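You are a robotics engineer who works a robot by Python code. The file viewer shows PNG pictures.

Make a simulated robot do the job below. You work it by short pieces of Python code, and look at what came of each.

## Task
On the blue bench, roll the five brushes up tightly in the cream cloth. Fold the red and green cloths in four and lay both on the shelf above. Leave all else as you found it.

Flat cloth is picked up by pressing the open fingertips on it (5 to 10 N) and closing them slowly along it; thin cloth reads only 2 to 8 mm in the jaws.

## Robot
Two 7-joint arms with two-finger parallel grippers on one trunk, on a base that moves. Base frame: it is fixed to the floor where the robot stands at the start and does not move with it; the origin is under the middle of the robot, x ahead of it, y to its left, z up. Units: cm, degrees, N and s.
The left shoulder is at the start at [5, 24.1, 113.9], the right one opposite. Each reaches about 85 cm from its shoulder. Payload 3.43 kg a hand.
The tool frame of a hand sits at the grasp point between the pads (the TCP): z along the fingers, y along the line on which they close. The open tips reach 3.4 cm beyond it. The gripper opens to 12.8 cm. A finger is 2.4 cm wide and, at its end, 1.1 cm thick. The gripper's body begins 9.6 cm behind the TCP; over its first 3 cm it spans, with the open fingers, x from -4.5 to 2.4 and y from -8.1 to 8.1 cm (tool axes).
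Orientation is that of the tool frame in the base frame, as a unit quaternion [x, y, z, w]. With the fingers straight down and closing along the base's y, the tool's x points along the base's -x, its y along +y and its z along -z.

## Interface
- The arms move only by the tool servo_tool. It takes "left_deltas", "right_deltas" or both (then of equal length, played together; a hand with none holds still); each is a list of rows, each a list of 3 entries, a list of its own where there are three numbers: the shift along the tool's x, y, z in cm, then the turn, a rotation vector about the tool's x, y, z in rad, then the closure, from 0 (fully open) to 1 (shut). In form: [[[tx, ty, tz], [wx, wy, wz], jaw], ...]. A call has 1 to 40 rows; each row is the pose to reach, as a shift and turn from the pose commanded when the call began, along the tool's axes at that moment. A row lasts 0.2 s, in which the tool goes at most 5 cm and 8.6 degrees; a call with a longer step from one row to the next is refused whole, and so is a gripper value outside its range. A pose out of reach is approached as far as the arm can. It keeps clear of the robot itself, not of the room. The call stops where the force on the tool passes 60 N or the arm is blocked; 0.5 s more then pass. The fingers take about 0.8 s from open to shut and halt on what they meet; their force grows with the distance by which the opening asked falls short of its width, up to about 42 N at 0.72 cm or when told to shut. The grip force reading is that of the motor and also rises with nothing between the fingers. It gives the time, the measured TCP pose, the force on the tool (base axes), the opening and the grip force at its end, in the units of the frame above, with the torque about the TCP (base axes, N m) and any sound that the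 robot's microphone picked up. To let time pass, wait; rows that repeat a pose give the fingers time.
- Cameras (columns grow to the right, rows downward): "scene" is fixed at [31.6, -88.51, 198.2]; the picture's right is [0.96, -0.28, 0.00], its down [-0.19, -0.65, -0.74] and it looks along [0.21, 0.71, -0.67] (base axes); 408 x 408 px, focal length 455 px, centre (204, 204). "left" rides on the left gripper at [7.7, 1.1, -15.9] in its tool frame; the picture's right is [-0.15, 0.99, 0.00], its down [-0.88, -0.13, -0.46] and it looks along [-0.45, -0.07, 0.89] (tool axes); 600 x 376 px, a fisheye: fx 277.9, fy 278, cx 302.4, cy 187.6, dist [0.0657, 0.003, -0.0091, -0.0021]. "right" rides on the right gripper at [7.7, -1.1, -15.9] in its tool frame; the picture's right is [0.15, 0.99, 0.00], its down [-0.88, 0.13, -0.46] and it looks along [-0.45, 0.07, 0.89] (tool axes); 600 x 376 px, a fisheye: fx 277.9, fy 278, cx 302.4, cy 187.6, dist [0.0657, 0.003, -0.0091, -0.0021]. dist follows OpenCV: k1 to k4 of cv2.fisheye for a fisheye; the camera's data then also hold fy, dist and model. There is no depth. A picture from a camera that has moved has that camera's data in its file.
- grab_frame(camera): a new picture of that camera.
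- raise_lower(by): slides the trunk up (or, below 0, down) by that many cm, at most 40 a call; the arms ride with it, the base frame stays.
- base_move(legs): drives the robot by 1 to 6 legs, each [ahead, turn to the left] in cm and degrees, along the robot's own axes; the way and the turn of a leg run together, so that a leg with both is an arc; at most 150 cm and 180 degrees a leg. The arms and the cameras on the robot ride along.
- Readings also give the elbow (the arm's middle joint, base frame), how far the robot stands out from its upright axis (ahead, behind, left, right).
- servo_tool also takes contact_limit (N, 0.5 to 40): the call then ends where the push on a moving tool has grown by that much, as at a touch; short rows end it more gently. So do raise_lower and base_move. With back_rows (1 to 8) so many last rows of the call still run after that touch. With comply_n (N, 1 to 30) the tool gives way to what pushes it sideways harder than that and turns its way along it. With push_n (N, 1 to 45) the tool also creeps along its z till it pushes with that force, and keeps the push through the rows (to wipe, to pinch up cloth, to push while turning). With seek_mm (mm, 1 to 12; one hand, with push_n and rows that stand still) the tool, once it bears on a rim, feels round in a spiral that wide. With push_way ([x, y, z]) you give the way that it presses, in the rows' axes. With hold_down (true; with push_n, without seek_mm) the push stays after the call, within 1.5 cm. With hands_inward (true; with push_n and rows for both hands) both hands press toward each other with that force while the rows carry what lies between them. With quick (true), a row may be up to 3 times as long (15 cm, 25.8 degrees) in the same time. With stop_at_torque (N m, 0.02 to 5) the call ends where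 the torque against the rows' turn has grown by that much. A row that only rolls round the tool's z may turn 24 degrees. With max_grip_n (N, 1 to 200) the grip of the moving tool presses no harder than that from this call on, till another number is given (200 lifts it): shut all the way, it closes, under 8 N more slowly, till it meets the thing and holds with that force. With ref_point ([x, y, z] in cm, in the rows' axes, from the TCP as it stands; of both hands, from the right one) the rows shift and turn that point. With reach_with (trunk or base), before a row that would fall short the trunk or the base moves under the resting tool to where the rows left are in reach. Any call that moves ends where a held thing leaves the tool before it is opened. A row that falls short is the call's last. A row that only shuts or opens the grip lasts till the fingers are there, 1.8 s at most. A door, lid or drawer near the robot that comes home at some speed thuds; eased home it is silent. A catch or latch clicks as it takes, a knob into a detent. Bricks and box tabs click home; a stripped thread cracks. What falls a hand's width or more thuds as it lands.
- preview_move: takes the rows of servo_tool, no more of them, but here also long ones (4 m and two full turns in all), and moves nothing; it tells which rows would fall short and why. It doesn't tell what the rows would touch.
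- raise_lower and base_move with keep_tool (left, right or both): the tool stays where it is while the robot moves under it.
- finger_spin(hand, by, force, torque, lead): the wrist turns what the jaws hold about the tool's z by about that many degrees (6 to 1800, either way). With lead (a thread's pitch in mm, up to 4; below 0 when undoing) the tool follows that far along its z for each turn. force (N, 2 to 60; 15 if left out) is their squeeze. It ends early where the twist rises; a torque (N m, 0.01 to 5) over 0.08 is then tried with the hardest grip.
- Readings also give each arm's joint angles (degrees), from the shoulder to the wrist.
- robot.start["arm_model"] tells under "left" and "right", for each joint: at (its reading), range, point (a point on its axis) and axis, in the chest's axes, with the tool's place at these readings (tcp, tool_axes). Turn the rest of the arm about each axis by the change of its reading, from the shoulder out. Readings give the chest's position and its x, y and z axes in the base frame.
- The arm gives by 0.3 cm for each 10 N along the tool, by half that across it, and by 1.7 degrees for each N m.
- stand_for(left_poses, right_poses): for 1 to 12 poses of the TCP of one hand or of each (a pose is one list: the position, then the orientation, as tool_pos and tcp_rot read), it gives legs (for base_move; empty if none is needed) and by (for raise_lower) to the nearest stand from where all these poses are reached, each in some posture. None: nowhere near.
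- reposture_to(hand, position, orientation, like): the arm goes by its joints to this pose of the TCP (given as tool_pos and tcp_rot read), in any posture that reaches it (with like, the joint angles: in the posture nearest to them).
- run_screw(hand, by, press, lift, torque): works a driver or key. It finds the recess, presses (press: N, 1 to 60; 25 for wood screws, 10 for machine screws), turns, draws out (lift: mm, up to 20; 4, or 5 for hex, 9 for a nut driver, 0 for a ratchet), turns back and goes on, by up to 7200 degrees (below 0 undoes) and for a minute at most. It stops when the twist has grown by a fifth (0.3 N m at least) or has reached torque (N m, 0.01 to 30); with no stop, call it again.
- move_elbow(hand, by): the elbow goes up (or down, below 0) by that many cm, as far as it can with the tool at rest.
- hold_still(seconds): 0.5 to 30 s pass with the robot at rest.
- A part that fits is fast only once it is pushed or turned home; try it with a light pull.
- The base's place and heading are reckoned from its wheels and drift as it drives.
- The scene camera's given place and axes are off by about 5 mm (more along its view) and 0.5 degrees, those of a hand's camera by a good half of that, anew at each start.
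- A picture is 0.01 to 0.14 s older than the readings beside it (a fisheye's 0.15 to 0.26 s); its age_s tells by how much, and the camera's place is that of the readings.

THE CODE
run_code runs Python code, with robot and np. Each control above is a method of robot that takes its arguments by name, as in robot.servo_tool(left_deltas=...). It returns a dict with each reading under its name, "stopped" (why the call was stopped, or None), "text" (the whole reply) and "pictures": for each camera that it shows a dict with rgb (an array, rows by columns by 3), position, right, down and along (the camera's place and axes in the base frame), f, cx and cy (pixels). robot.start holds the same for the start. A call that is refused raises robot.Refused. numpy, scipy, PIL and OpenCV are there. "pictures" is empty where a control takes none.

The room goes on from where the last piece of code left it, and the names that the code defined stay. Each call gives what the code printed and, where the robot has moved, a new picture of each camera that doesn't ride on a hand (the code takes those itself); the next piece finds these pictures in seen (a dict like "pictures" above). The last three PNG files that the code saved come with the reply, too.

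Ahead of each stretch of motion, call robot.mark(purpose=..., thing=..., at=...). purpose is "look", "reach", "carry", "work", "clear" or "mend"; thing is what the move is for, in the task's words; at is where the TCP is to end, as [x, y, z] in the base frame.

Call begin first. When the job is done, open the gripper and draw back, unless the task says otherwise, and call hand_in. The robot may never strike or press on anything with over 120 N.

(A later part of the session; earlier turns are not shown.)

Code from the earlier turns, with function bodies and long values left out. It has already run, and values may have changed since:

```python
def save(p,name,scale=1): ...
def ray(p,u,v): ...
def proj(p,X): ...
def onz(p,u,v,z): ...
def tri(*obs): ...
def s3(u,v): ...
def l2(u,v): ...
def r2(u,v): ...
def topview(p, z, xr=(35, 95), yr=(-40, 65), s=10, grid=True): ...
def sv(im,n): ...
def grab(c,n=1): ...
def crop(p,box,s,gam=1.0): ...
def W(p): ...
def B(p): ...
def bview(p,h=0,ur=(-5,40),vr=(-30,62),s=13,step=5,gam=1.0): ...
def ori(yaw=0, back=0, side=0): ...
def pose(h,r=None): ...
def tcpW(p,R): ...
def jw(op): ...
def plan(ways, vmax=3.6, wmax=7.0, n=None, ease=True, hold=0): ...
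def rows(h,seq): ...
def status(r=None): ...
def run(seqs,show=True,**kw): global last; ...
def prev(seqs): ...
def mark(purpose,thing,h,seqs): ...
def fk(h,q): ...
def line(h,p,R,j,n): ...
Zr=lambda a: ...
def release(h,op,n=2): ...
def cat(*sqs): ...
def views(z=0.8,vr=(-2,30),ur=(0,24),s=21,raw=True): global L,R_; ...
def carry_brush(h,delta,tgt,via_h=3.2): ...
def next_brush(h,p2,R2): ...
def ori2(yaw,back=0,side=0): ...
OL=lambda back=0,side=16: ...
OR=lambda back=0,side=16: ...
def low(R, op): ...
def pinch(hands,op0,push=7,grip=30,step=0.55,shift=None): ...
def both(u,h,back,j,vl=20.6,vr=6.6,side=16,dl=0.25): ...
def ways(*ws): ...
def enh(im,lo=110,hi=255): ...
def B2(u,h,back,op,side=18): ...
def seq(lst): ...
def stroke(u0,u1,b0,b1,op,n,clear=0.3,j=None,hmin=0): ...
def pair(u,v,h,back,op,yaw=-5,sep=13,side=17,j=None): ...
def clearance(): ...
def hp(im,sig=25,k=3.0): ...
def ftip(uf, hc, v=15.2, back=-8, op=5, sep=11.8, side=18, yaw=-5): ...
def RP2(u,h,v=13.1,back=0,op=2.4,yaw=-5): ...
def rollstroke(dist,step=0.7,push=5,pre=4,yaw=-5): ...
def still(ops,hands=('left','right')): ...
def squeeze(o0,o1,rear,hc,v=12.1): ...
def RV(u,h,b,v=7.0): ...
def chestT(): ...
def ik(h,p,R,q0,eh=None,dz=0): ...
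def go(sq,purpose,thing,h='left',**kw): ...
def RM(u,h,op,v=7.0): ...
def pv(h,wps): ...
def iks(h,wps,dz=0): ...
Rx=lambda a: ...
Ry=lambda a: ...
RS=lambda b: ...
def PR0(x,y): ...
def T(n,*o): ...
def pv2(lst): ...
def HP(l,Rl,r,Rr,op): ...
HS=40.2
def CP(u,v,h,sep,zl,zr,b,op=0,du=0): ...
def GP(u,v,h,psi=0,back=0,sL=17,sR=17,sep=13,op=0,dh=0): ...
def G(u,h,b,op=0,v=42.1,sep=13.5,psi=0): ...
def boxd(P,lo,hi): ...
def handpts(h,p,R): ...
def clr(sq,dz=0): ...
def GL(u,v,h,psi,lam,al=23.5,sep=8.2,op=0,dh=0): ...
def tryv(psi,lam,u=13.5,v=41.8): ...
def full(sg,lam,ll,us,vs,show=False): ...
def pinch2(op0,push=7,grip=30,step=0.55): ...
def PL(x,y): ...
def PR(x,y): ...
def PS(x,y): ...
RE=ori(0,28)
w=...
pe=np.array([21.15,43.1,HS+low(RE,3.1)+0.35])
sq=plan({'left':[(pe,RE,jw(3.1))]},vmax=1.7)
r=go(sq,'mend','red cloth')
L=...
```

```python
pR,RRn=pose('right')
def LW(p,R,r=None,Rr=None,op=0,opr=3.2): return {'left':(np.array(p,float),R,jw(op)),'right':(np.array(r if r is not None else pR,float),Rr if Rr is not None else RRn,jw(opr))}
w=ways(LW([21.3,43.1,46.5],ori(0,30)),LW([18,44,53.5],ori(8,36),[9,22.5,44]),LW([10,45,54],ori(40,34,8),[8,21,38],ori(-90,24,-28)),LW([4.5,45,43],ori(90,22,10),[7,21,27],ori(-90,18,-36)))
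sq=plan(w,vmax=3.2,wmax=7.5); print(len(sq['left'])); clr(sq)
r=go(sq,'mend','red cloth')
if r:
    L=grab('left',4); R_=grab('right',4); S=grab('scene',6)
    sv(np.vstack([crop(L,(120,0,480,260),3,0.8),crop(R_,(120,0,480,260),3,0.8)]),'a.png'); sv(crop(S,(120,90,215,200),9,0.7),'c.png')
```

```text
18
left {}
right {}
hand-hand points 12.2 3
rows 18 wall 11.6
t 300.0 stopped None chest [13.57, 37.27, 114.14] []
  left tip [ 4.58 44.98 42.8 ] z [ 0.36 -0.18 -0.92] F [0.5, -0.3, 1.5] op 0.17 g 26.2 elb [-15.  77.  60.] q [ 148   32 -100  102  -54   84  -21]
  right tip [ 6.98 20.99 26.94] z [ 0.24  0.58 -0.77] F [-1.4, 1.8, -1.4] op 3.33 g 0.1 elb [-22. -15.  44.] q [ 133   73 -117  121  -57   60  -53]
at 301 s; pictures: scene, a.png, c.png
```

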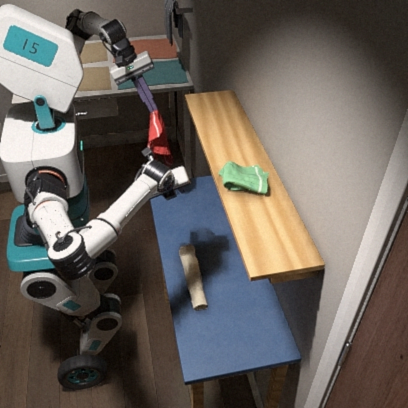

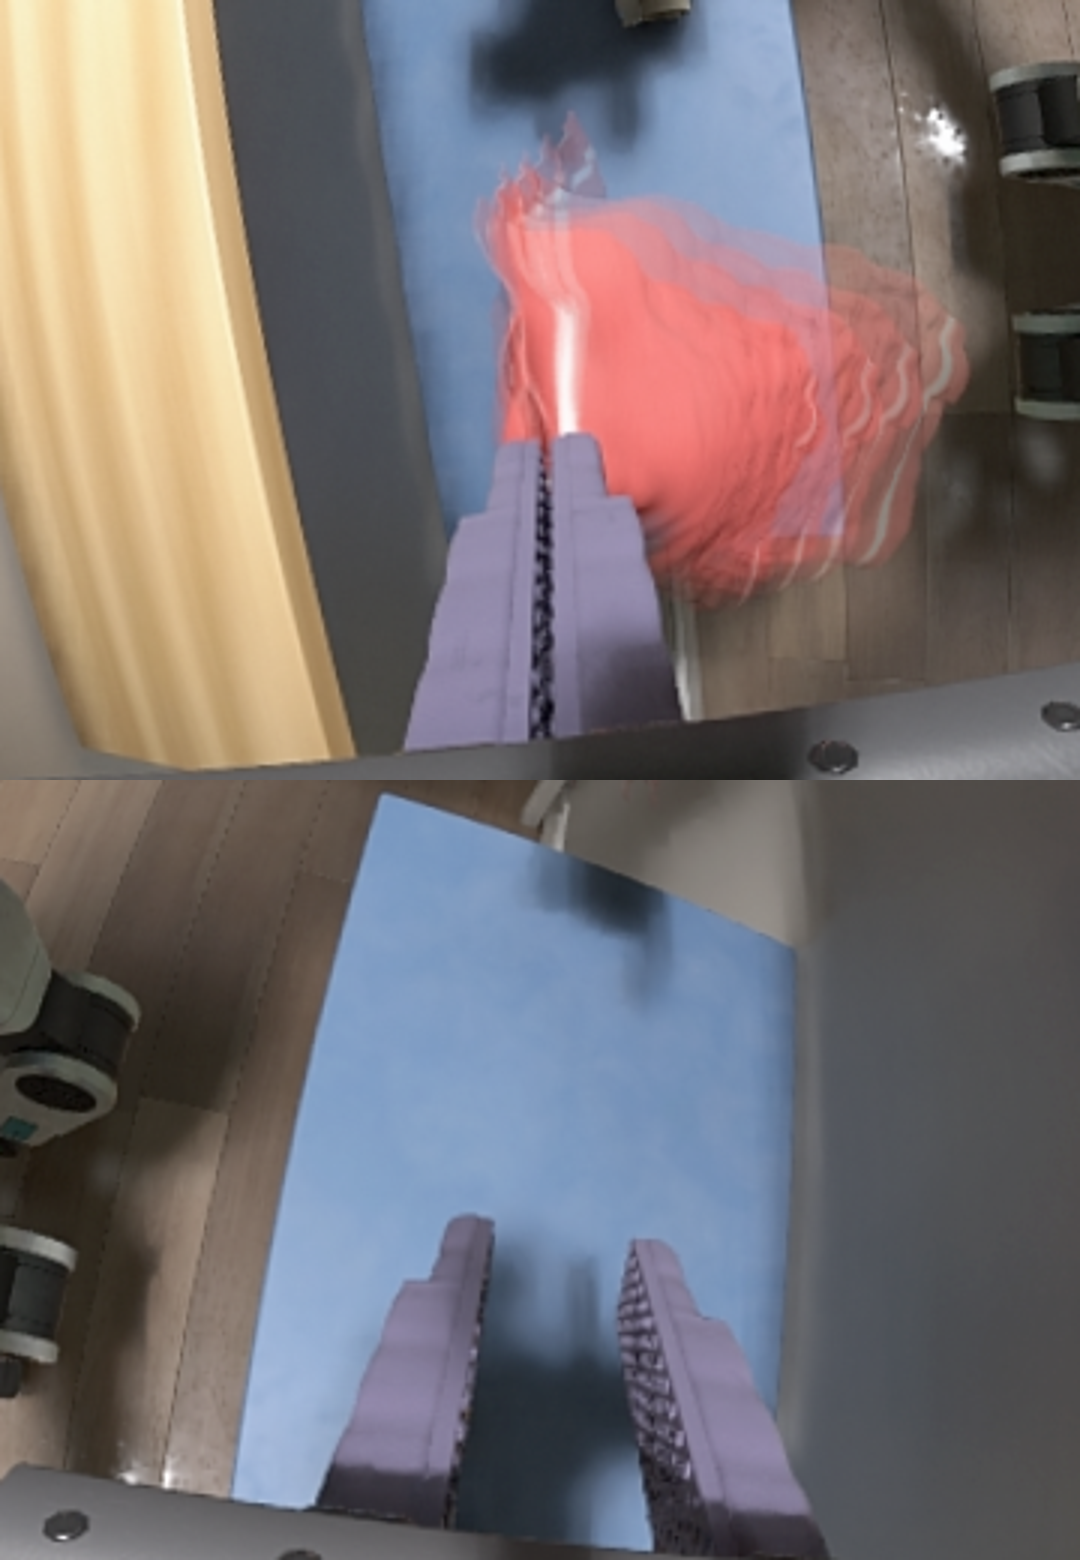

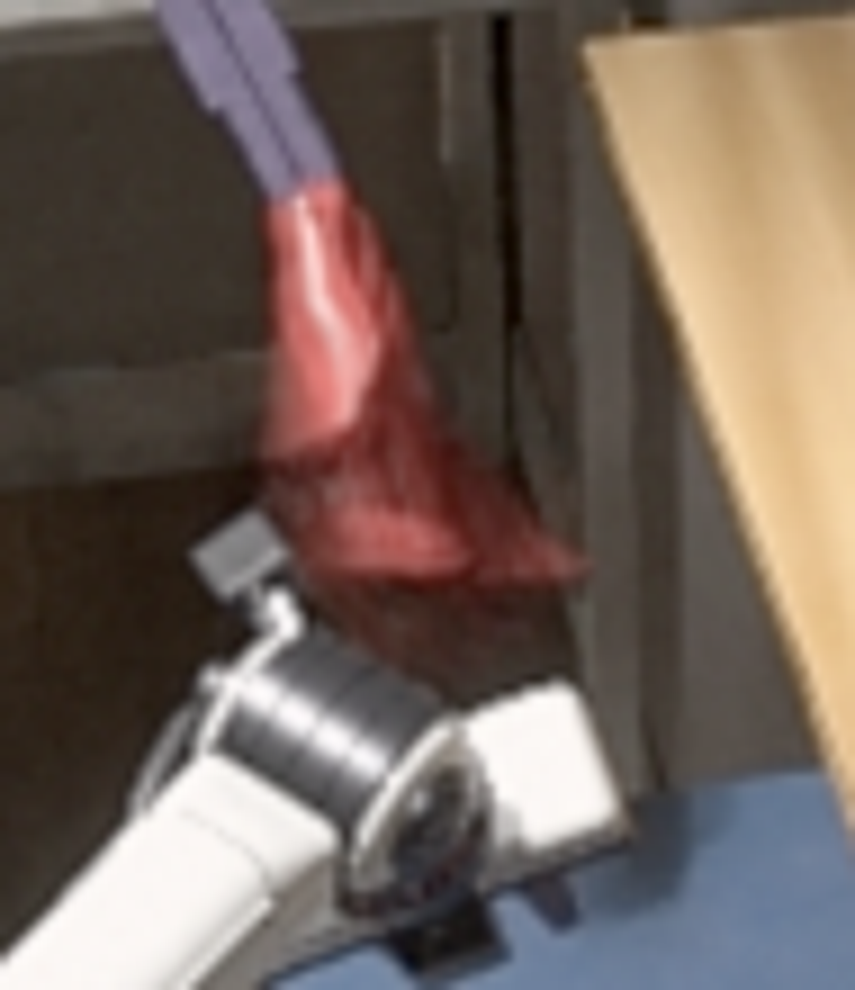

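```python
L=grab('left',1); S=grab('scene',2); R_=grab('right',1)
sv(np.vstack([crop(L,(150,0,480,260),3.3,0.8),crop(R_,(150,0,480,100),3.3,0.8)]),'a.png'); sv(crop(S,(120,90,215,200),9,0.7),'c.png')
```

```text
at 304 s; pictures: a.png, c.png
```

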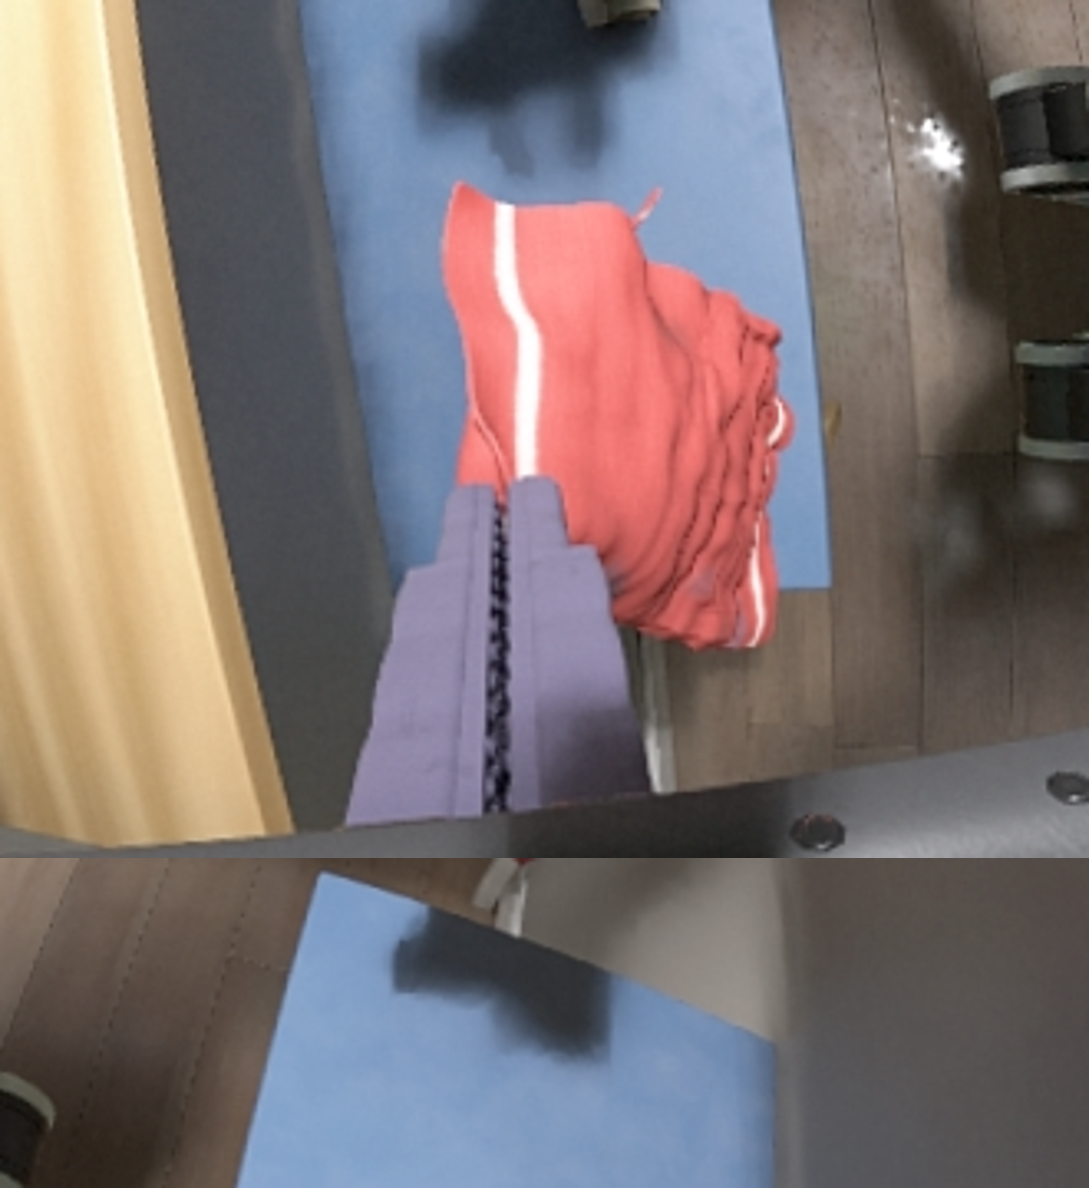

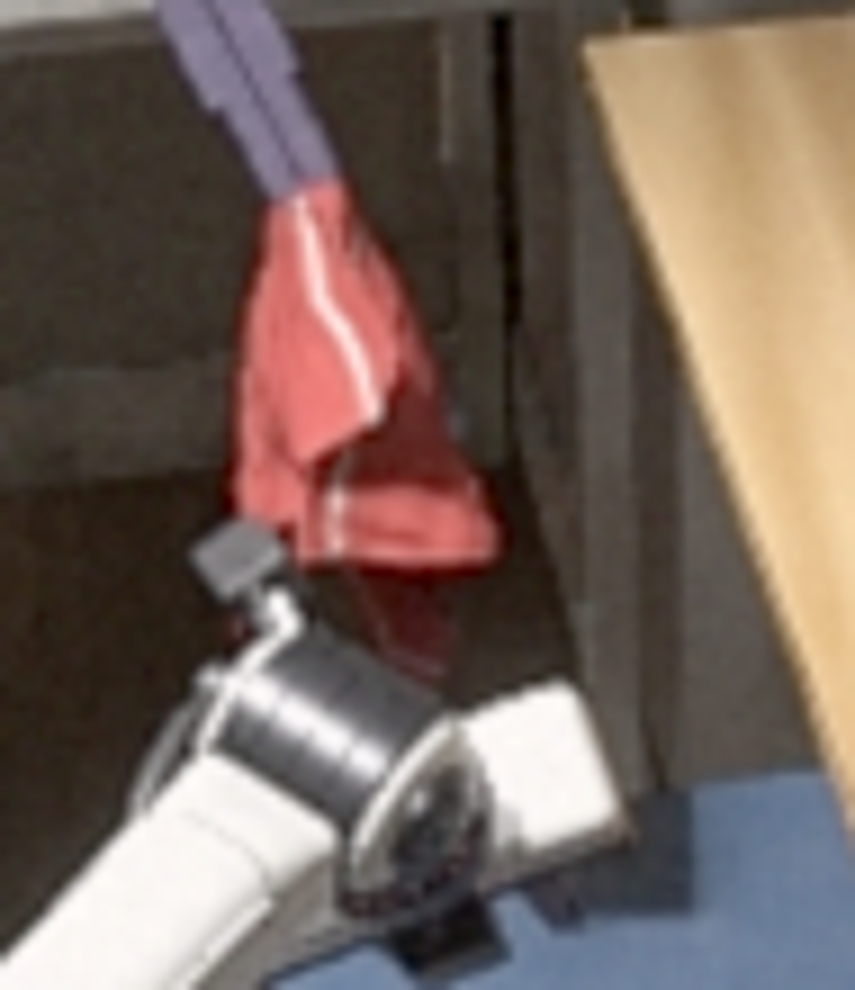

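```python
w=[([4,55,38],ori(60,20,6),1),([5.5,64,29],ori(28,18,3),1),([8,66,16],ori(17,17,0),1),([9.8,63,7],ori(17,17,0),1),([12.5,54,3.2],ori(17,18,2),1),([16,43,2.2],ori(17,20,4),1),([18.6,34.5,1.6],ori(17,21,5),1)]
sq=plan({'left':w},vmax=3.2,wmax=7); print(len(sq['left'])); clr(sq)
r=go(sq,'mend','red cloth')
if r:
    views(0.7,vr=(26,62),ur=(-2,32),s=17)
    S=grab('scene',4); sv(crop(S,(130,150,250,250),7,0.65),'b.png')
```

```text
28
left {}
rows 28 wall 21.4
t 312.2 stopped None chest [13.55, 37.27, 114.13] []
  left tip [18.7  34.66  1.6 ] z [ 0.36 -0.08 -0.93] F [0.5, -0.1, -1.4] op 0.17 g 25.8 elb [ 1. 64. 37.] q [  92    6 -111   84 -108   62  -77]
  right tip [ 6.98 20.98 26.98] z [ 0.24  0.58 -0.77] F [-0.9, 1.6, -1.6] op 3.33 g 0.1 elb [-22. -15.  44.] q [ 133   73 -117  121  -57   60  -53]
at 312 s; pictures: scene, a.png, c.png, b.png
```

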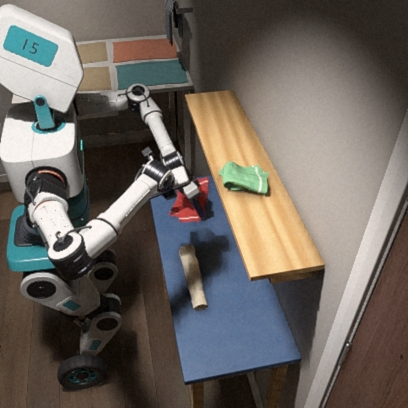

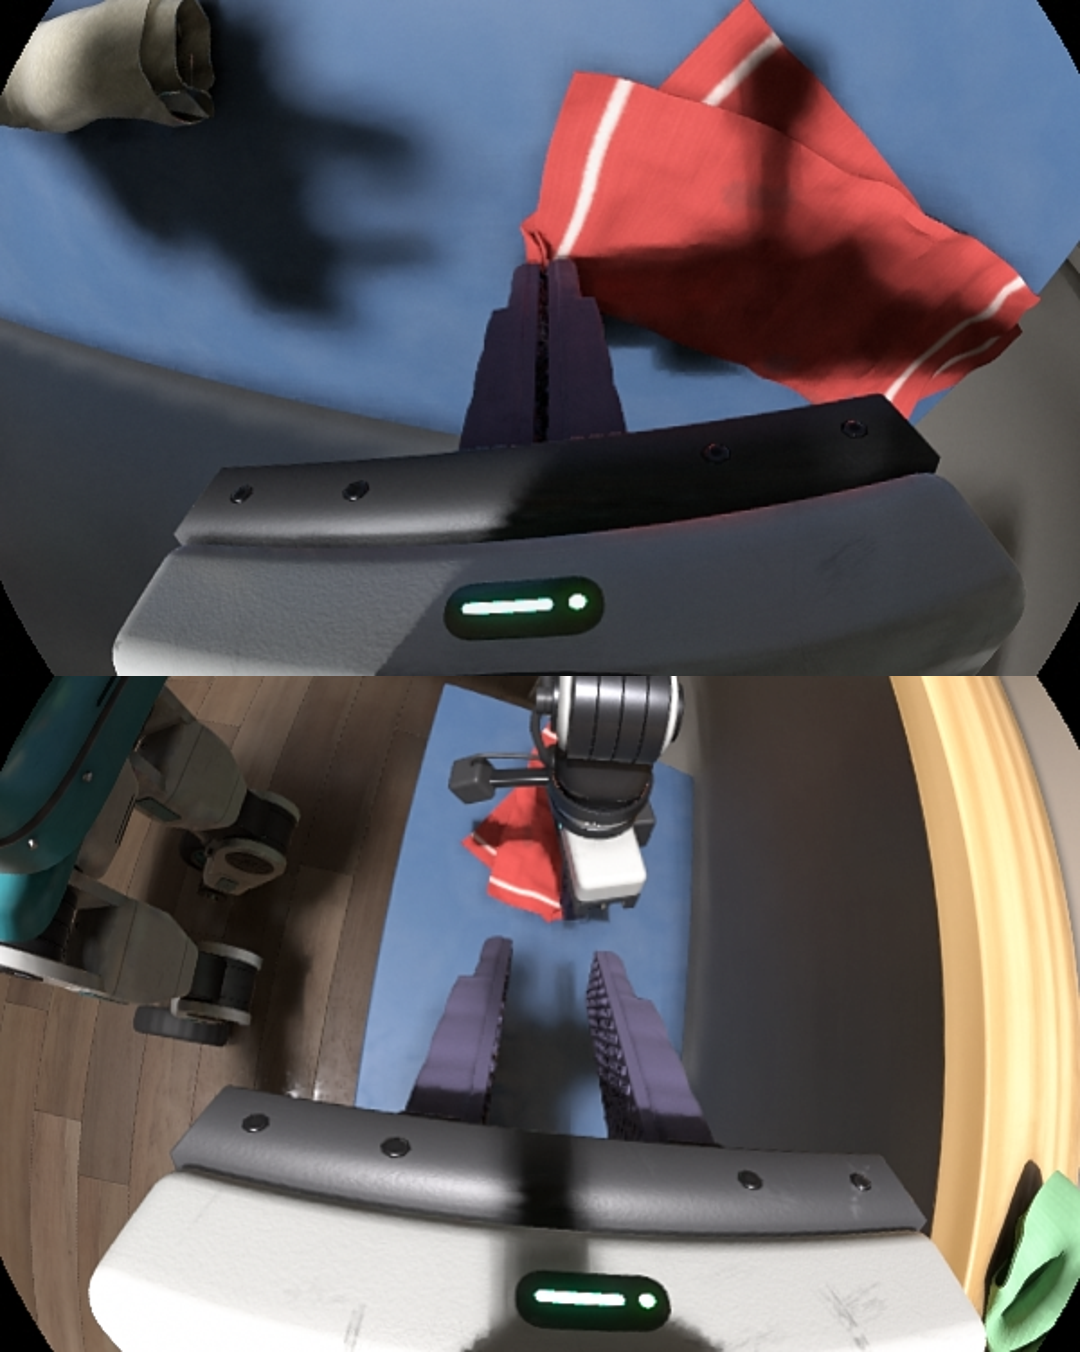

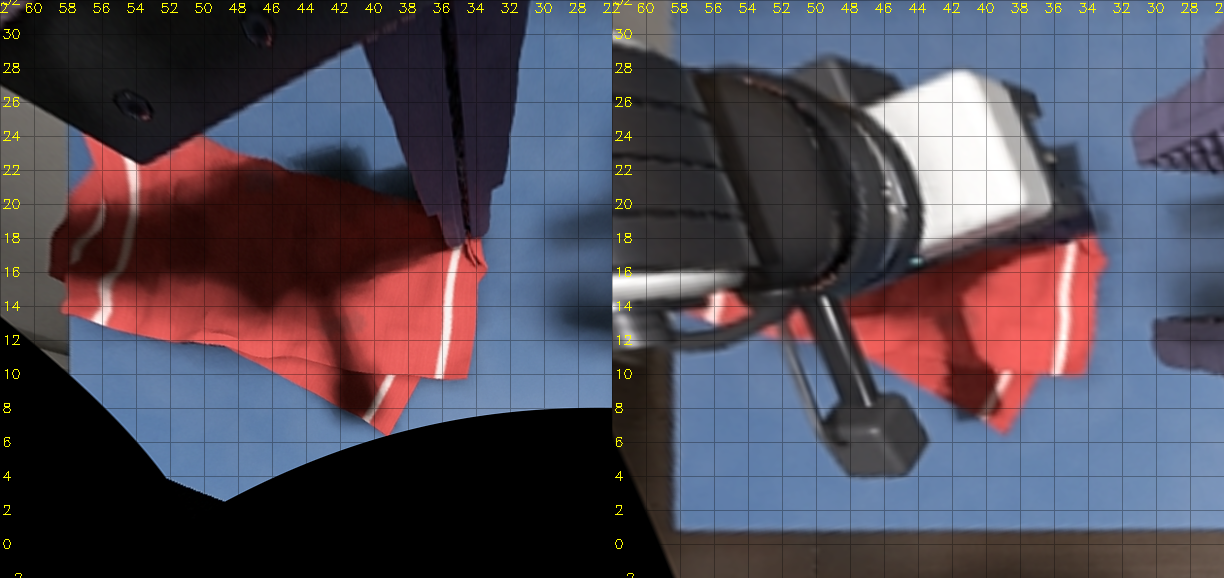

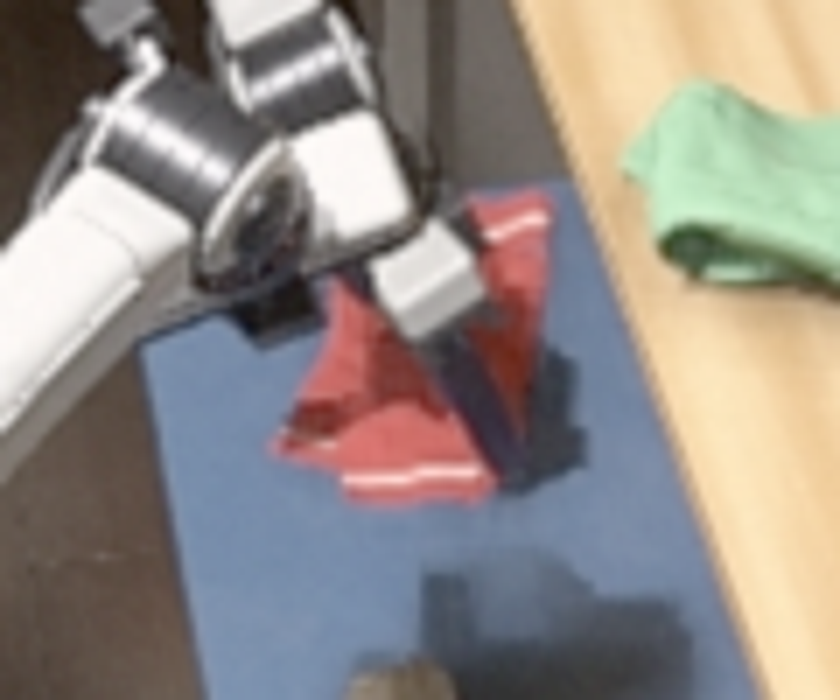

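```python
status()
R1=ori(17,21,5)
sq=plan({'left':[([19.0,30.3,1.3],R1,1)]},vmax=2.0)
sq['left']+=[(np.array([19.0,30.3,1.3]),R1,jw(1.8))]*2
r=go(sq,'mend','red cloth')
if r:
    w=ways(HP([18.6,30.8,4.2],ori(20,22,6),[6,21,24],ori(-100,19,-33),2.2),
           HP([16,42,7],ori(90,24,12),[7,25,14],ori(-140,23,-18),3.0),
           HP([14.2,51,5],Zr(-12)*ori(180,27),[10.3,31.5,5],Zr(4)*ori(-180,27),3.0))
    sq=plan(w,wmax=7.6); print(len(sq['left'])); clr(sq)
    r=go(sq,'mend','red cloth')
    views(0.6,vr=(26,60),ur=(0,28),s=18,raw=True)
```

```text
t 312.2 stopped None chest [13.55, 37.27, 114.13] []
  left tip [18.7  34.66  1.6 ] z [ 0.36 -0.08 -0.93] F [0.5, -0.1, -1.4] op 0.17 g 25.8 elb [ 1. 64. 37.] q [  92    6 -111   84 -108   62  -77]
  right tip [ 6.98 20.98 26.98] z [ 0.24  0.58 -0.77] F [-0.9, 1.6, -1.6] op 3.33 g 0.1 elb [-22. -15.  44.] q [ 133   73 -117  121  -57   60  -53]
rows 7 wall 4.8
t 313.9 stopped None chest [13.55, 37.26, 114.13] []
  left tip [19.05 30.29  1.35] z [ 0.36 -0.08 -0.93] F [-0.4, -1.4, -0.3] op 1.78 g 0.1 elb [ 1. 60. 36.] q [  90   -1 -110   76 -107   62  -79]
  right tip [ 6.98 20.98 26.98] z [ 0.24  0.58 -0.77] F [-0.9, 1.7, -1.8] op 3.33 g 0.1 elb [-22. -15.  44.] q [ 133   73 -117  121  -57   60  -53]
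23
left {}
right {}
hand-hand points 5.4 22
rows 23 wall 4.6
t 318.9 stopped None chest [13.56, 37.26, 114.17] []
  left tip [14.21 51.1   4.96] z [ 0.45 -0.1  -0.89] F [-0.4, -1.6, -0.5] op 2.8 g 0.1 elb [-7. 82. 32.] q [  77   44  -91  119 -128   74   68]
  right tip [10.34 31.56  5.04] z [ 0.45  0.03 -0.89] F [-1.2, 0.3, -0.5] op 2.94 g 0.1 elb [-1.  4. 42.] q [ 102   23 -118  121 -122   68  104]
at 319 s; pictures: scene, a.png, c.png
```

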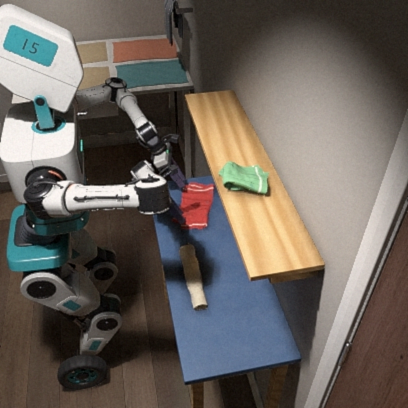

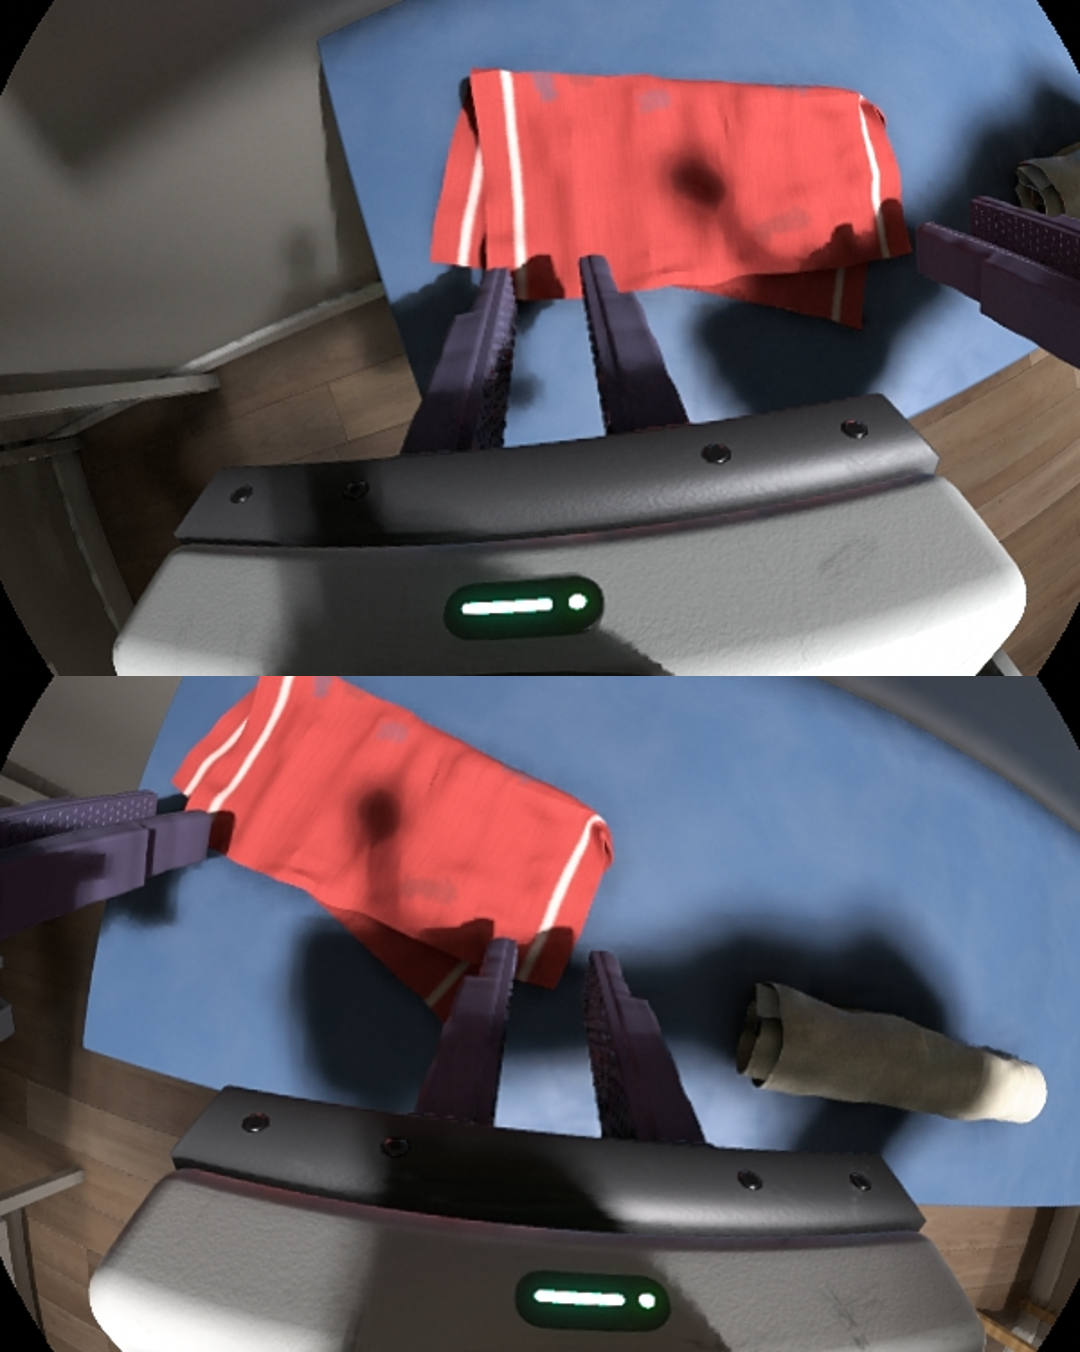

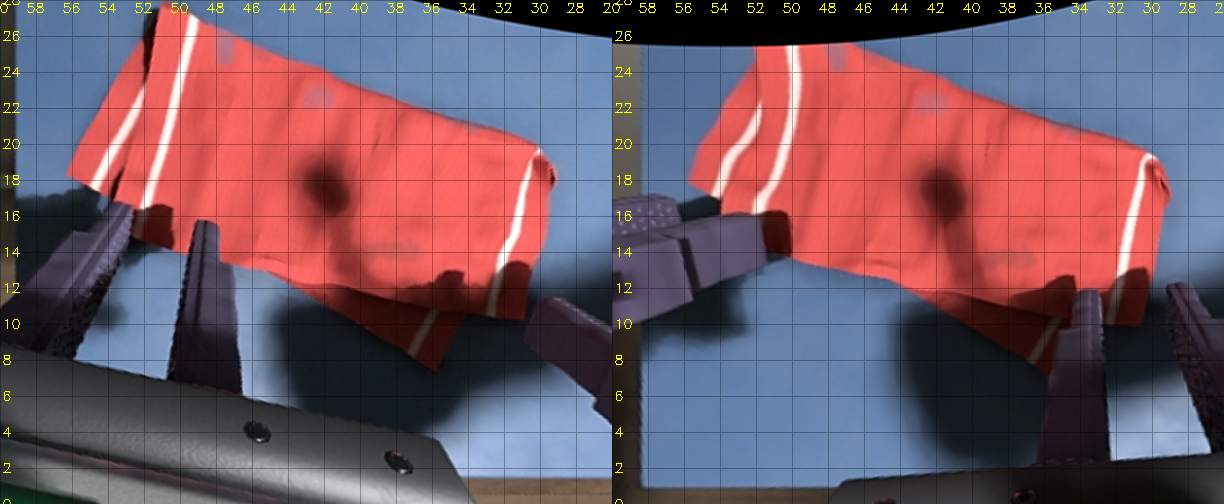

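```python
RL=Zr(-30.4)*ori(180,28); RR=Zr(5.6)*ori(-180,28)
pl=np.array([16.96,50.5,low(RL,2.9)+0.35]); pr=np.array([13.12,33.03,low(RR,2.9)+0.3])
sq=plan(ways(HP(pl+[-0.4,0.1,1.6],RL,pr+[-0.4,-0.2,1.6],RR,2.9),HP(pl,RL,pr,RR,2.9)),vmax=2.2)
r=go(sq,'mend','red cloth')
kL=Zr(-30.4).apply([0,1,0]); kR=Zr(5.6).apply([0,1,0])
print(pv2([HP(pl-1.4*kL,RL,pr+1.4*kR,RR,0)]))
views(0.5,vr=(26,60),ur=(4,28),s=18,raw=True)
```

```text
rows 6 wall 1.9
t 320.5 stopped None chest [13.54, 37.26, 114.19] []
  left tip [16.94 50.47  0.89] z [ 0.41 -0.24 -0.88] F [-0.2, -1.6, 2.8] op 2.8 g 0.0 elb [-8. 83. 30.] q [  74   45  -93  109 -125   58   42]
  right tip [13.1  33.04  0.9 ] z [ 0.47  0.05 -0.88] F [-0.4, 0.5, 0.5] op 2.94 g 0.1 elb [-0.  5. 39.] q [  96   20 -121  112 -127   63  102]
every row is in reach
at 320 s; pictures: scene, a.png, c.png
```

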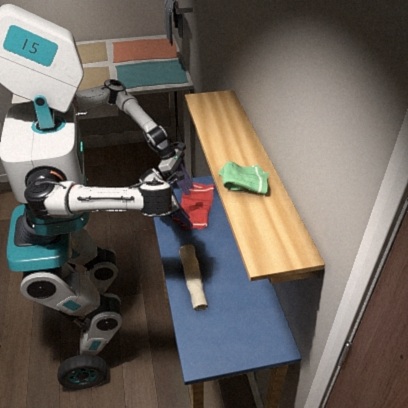

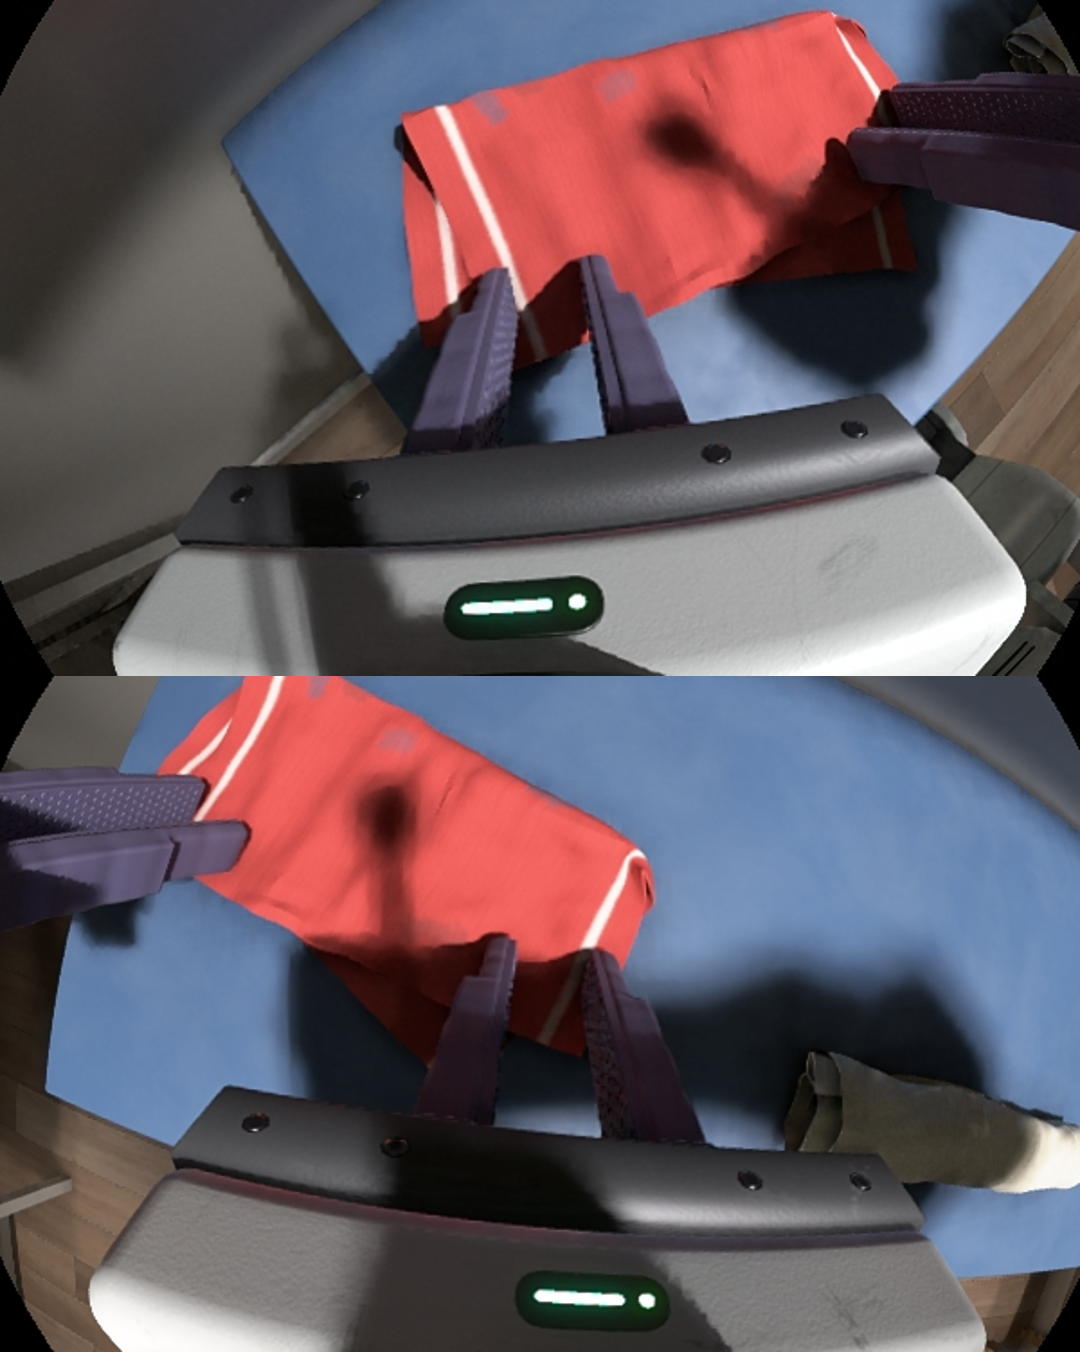

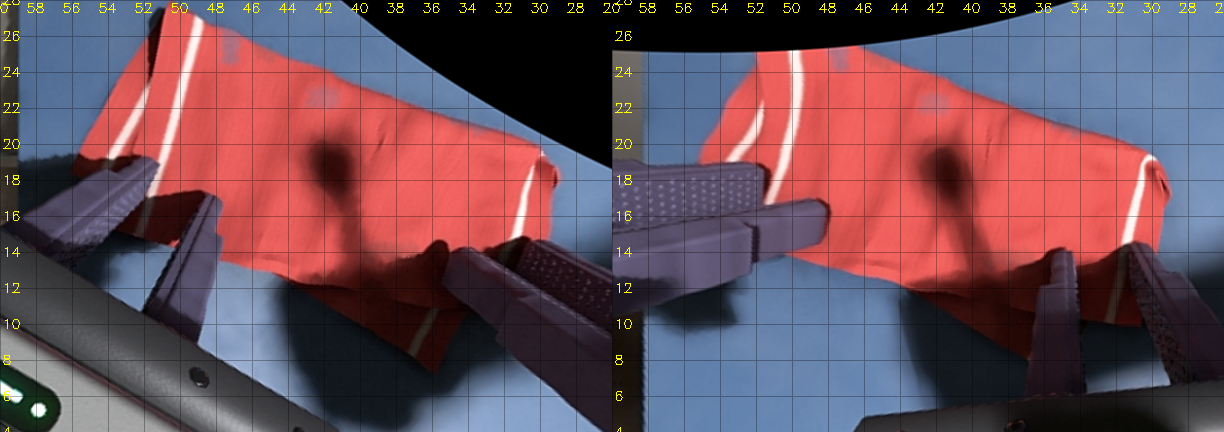

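```python
robot.mark(purpose='mend',thing='red cloth',at=[round(float(x),1) for x in tcpW(pl-1.4*kL,RL)])
r=pinch(['left','right'],2.9,push=7,step=0.5,shift={'left':-1.45*kL,'right':1.45*kR})
views(0.5,vr=(26,60),ur=(4,28),s=18,raw=True)
```

```text
rows 8 wall 8.3
t 322.9 stopped None chest [13.44, 37.25, 114.19] []
  left tip [16.33 49.27  0.87] z [ 0.41 -0.24 -0.88] F [1.3, -0.5, 7.3] op 0.21 g 42.5 elb [-7. 82. 30.] q [  73   44  -93  110 -126   59   44]
  right tip [13.03 34.38  0.78] z [ 0.47  0.05 -0.88] F [-0.9, -0.6, 6.5] op 0.24 g 41.5 elb [-0.  7. 39.] q [  95   17 -120  111 -128   64  103]
at 323 s; pictures: scene, a.png, c.png
```

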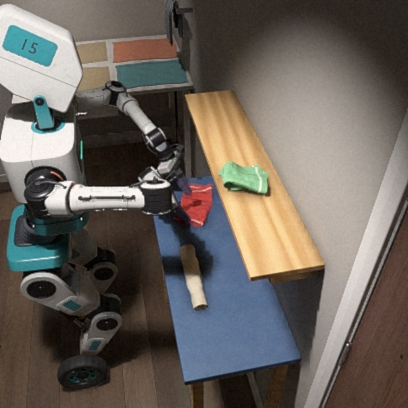

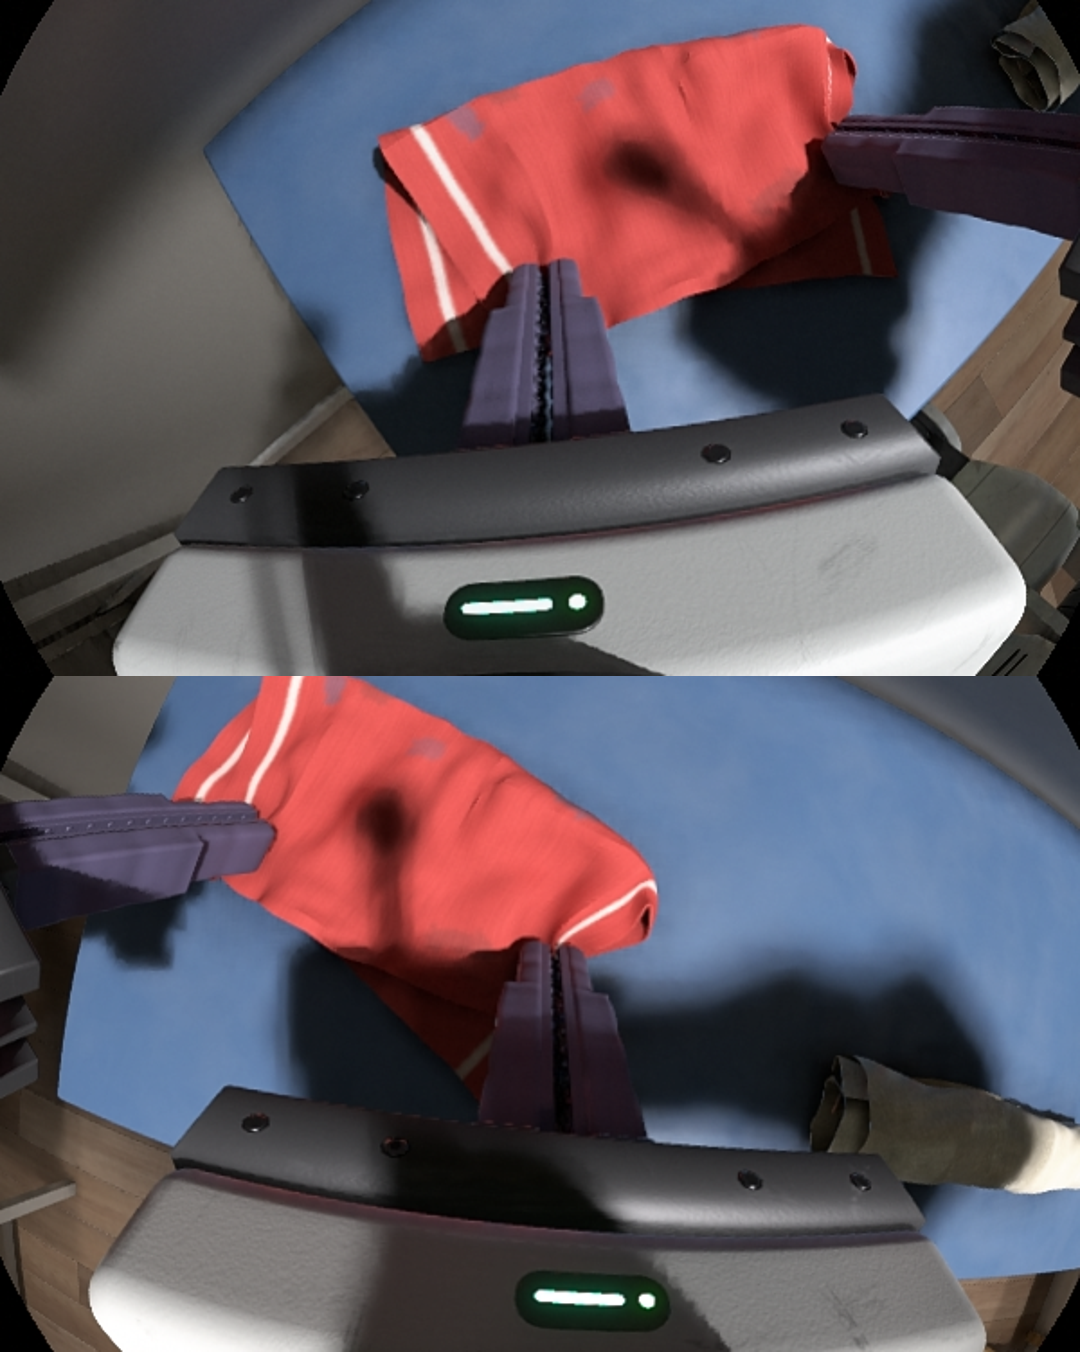

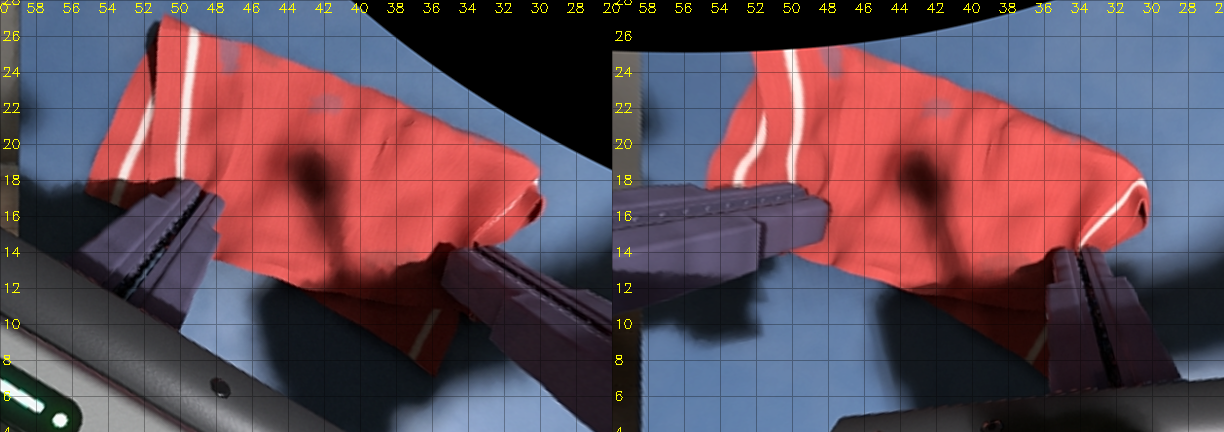

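```python
def CQ(u,v,h,b,psi=0,sep=15.1,op=0,out=19):
    Z=Zr(psi); c=np.array([u,v,h],float); d=Z.apply([0,sep/2,0])
    return HP(c+d,Zr(psi-out)*ori(180,b),c-d,Zr(psi+out)*ori(-180,b),op)
n=[CQ(13.5,41.8,8,27,-9),CQ(8,42,18.5,22,-4),CQ(2,42,25,18),CQ(-1.2,42,22,15),CQ(-1.0,42,13,15),CQ(4.5,42,6.5,20),CQ(12,42,4.5,27),CQ(18,42,5,32),CQ(23,42,7,35)]
sq=plan(ways(*n),vmax=3.2); print(len(sq['left'])); clr(sq)
r=go(sq,'mend','red cloth')
if r:
    views(0.4,vr=(26,58),ur=(-2,28),s=19)
    S=grab('scene',4); sv(crop(S,(130,150,250,250),7,0.65),'b.png')
```

```text
24
left {('cam', 'shelf'): (np.float64(3.8), 4)}
right {}
hand-hand points 0.5 11
rows 24 wall 20.7
t 328.2 stopped None chest [13.55, 37.27, 114.2] []
  left tip [22.99 49.62  6.63] z [ 0.54 -0.19 -0.82] F [-0.3, 0.0, -0.5] op 0.21 g 25.4 elb [-6. 81. 33.] q [  80   40  -92  105 -128   61   56]
  right tip [23.01 34.48  6.62] z [ 0.54  0.18 -0.82] F [-1.7, 0.9, -1.0] op 0.24 g 25.8 elb [-1.  4. 42.] q [ 101   22 -119  100 -121   49   76]
at 328 s; pictures: scene, a.png, c.png, b.png
```

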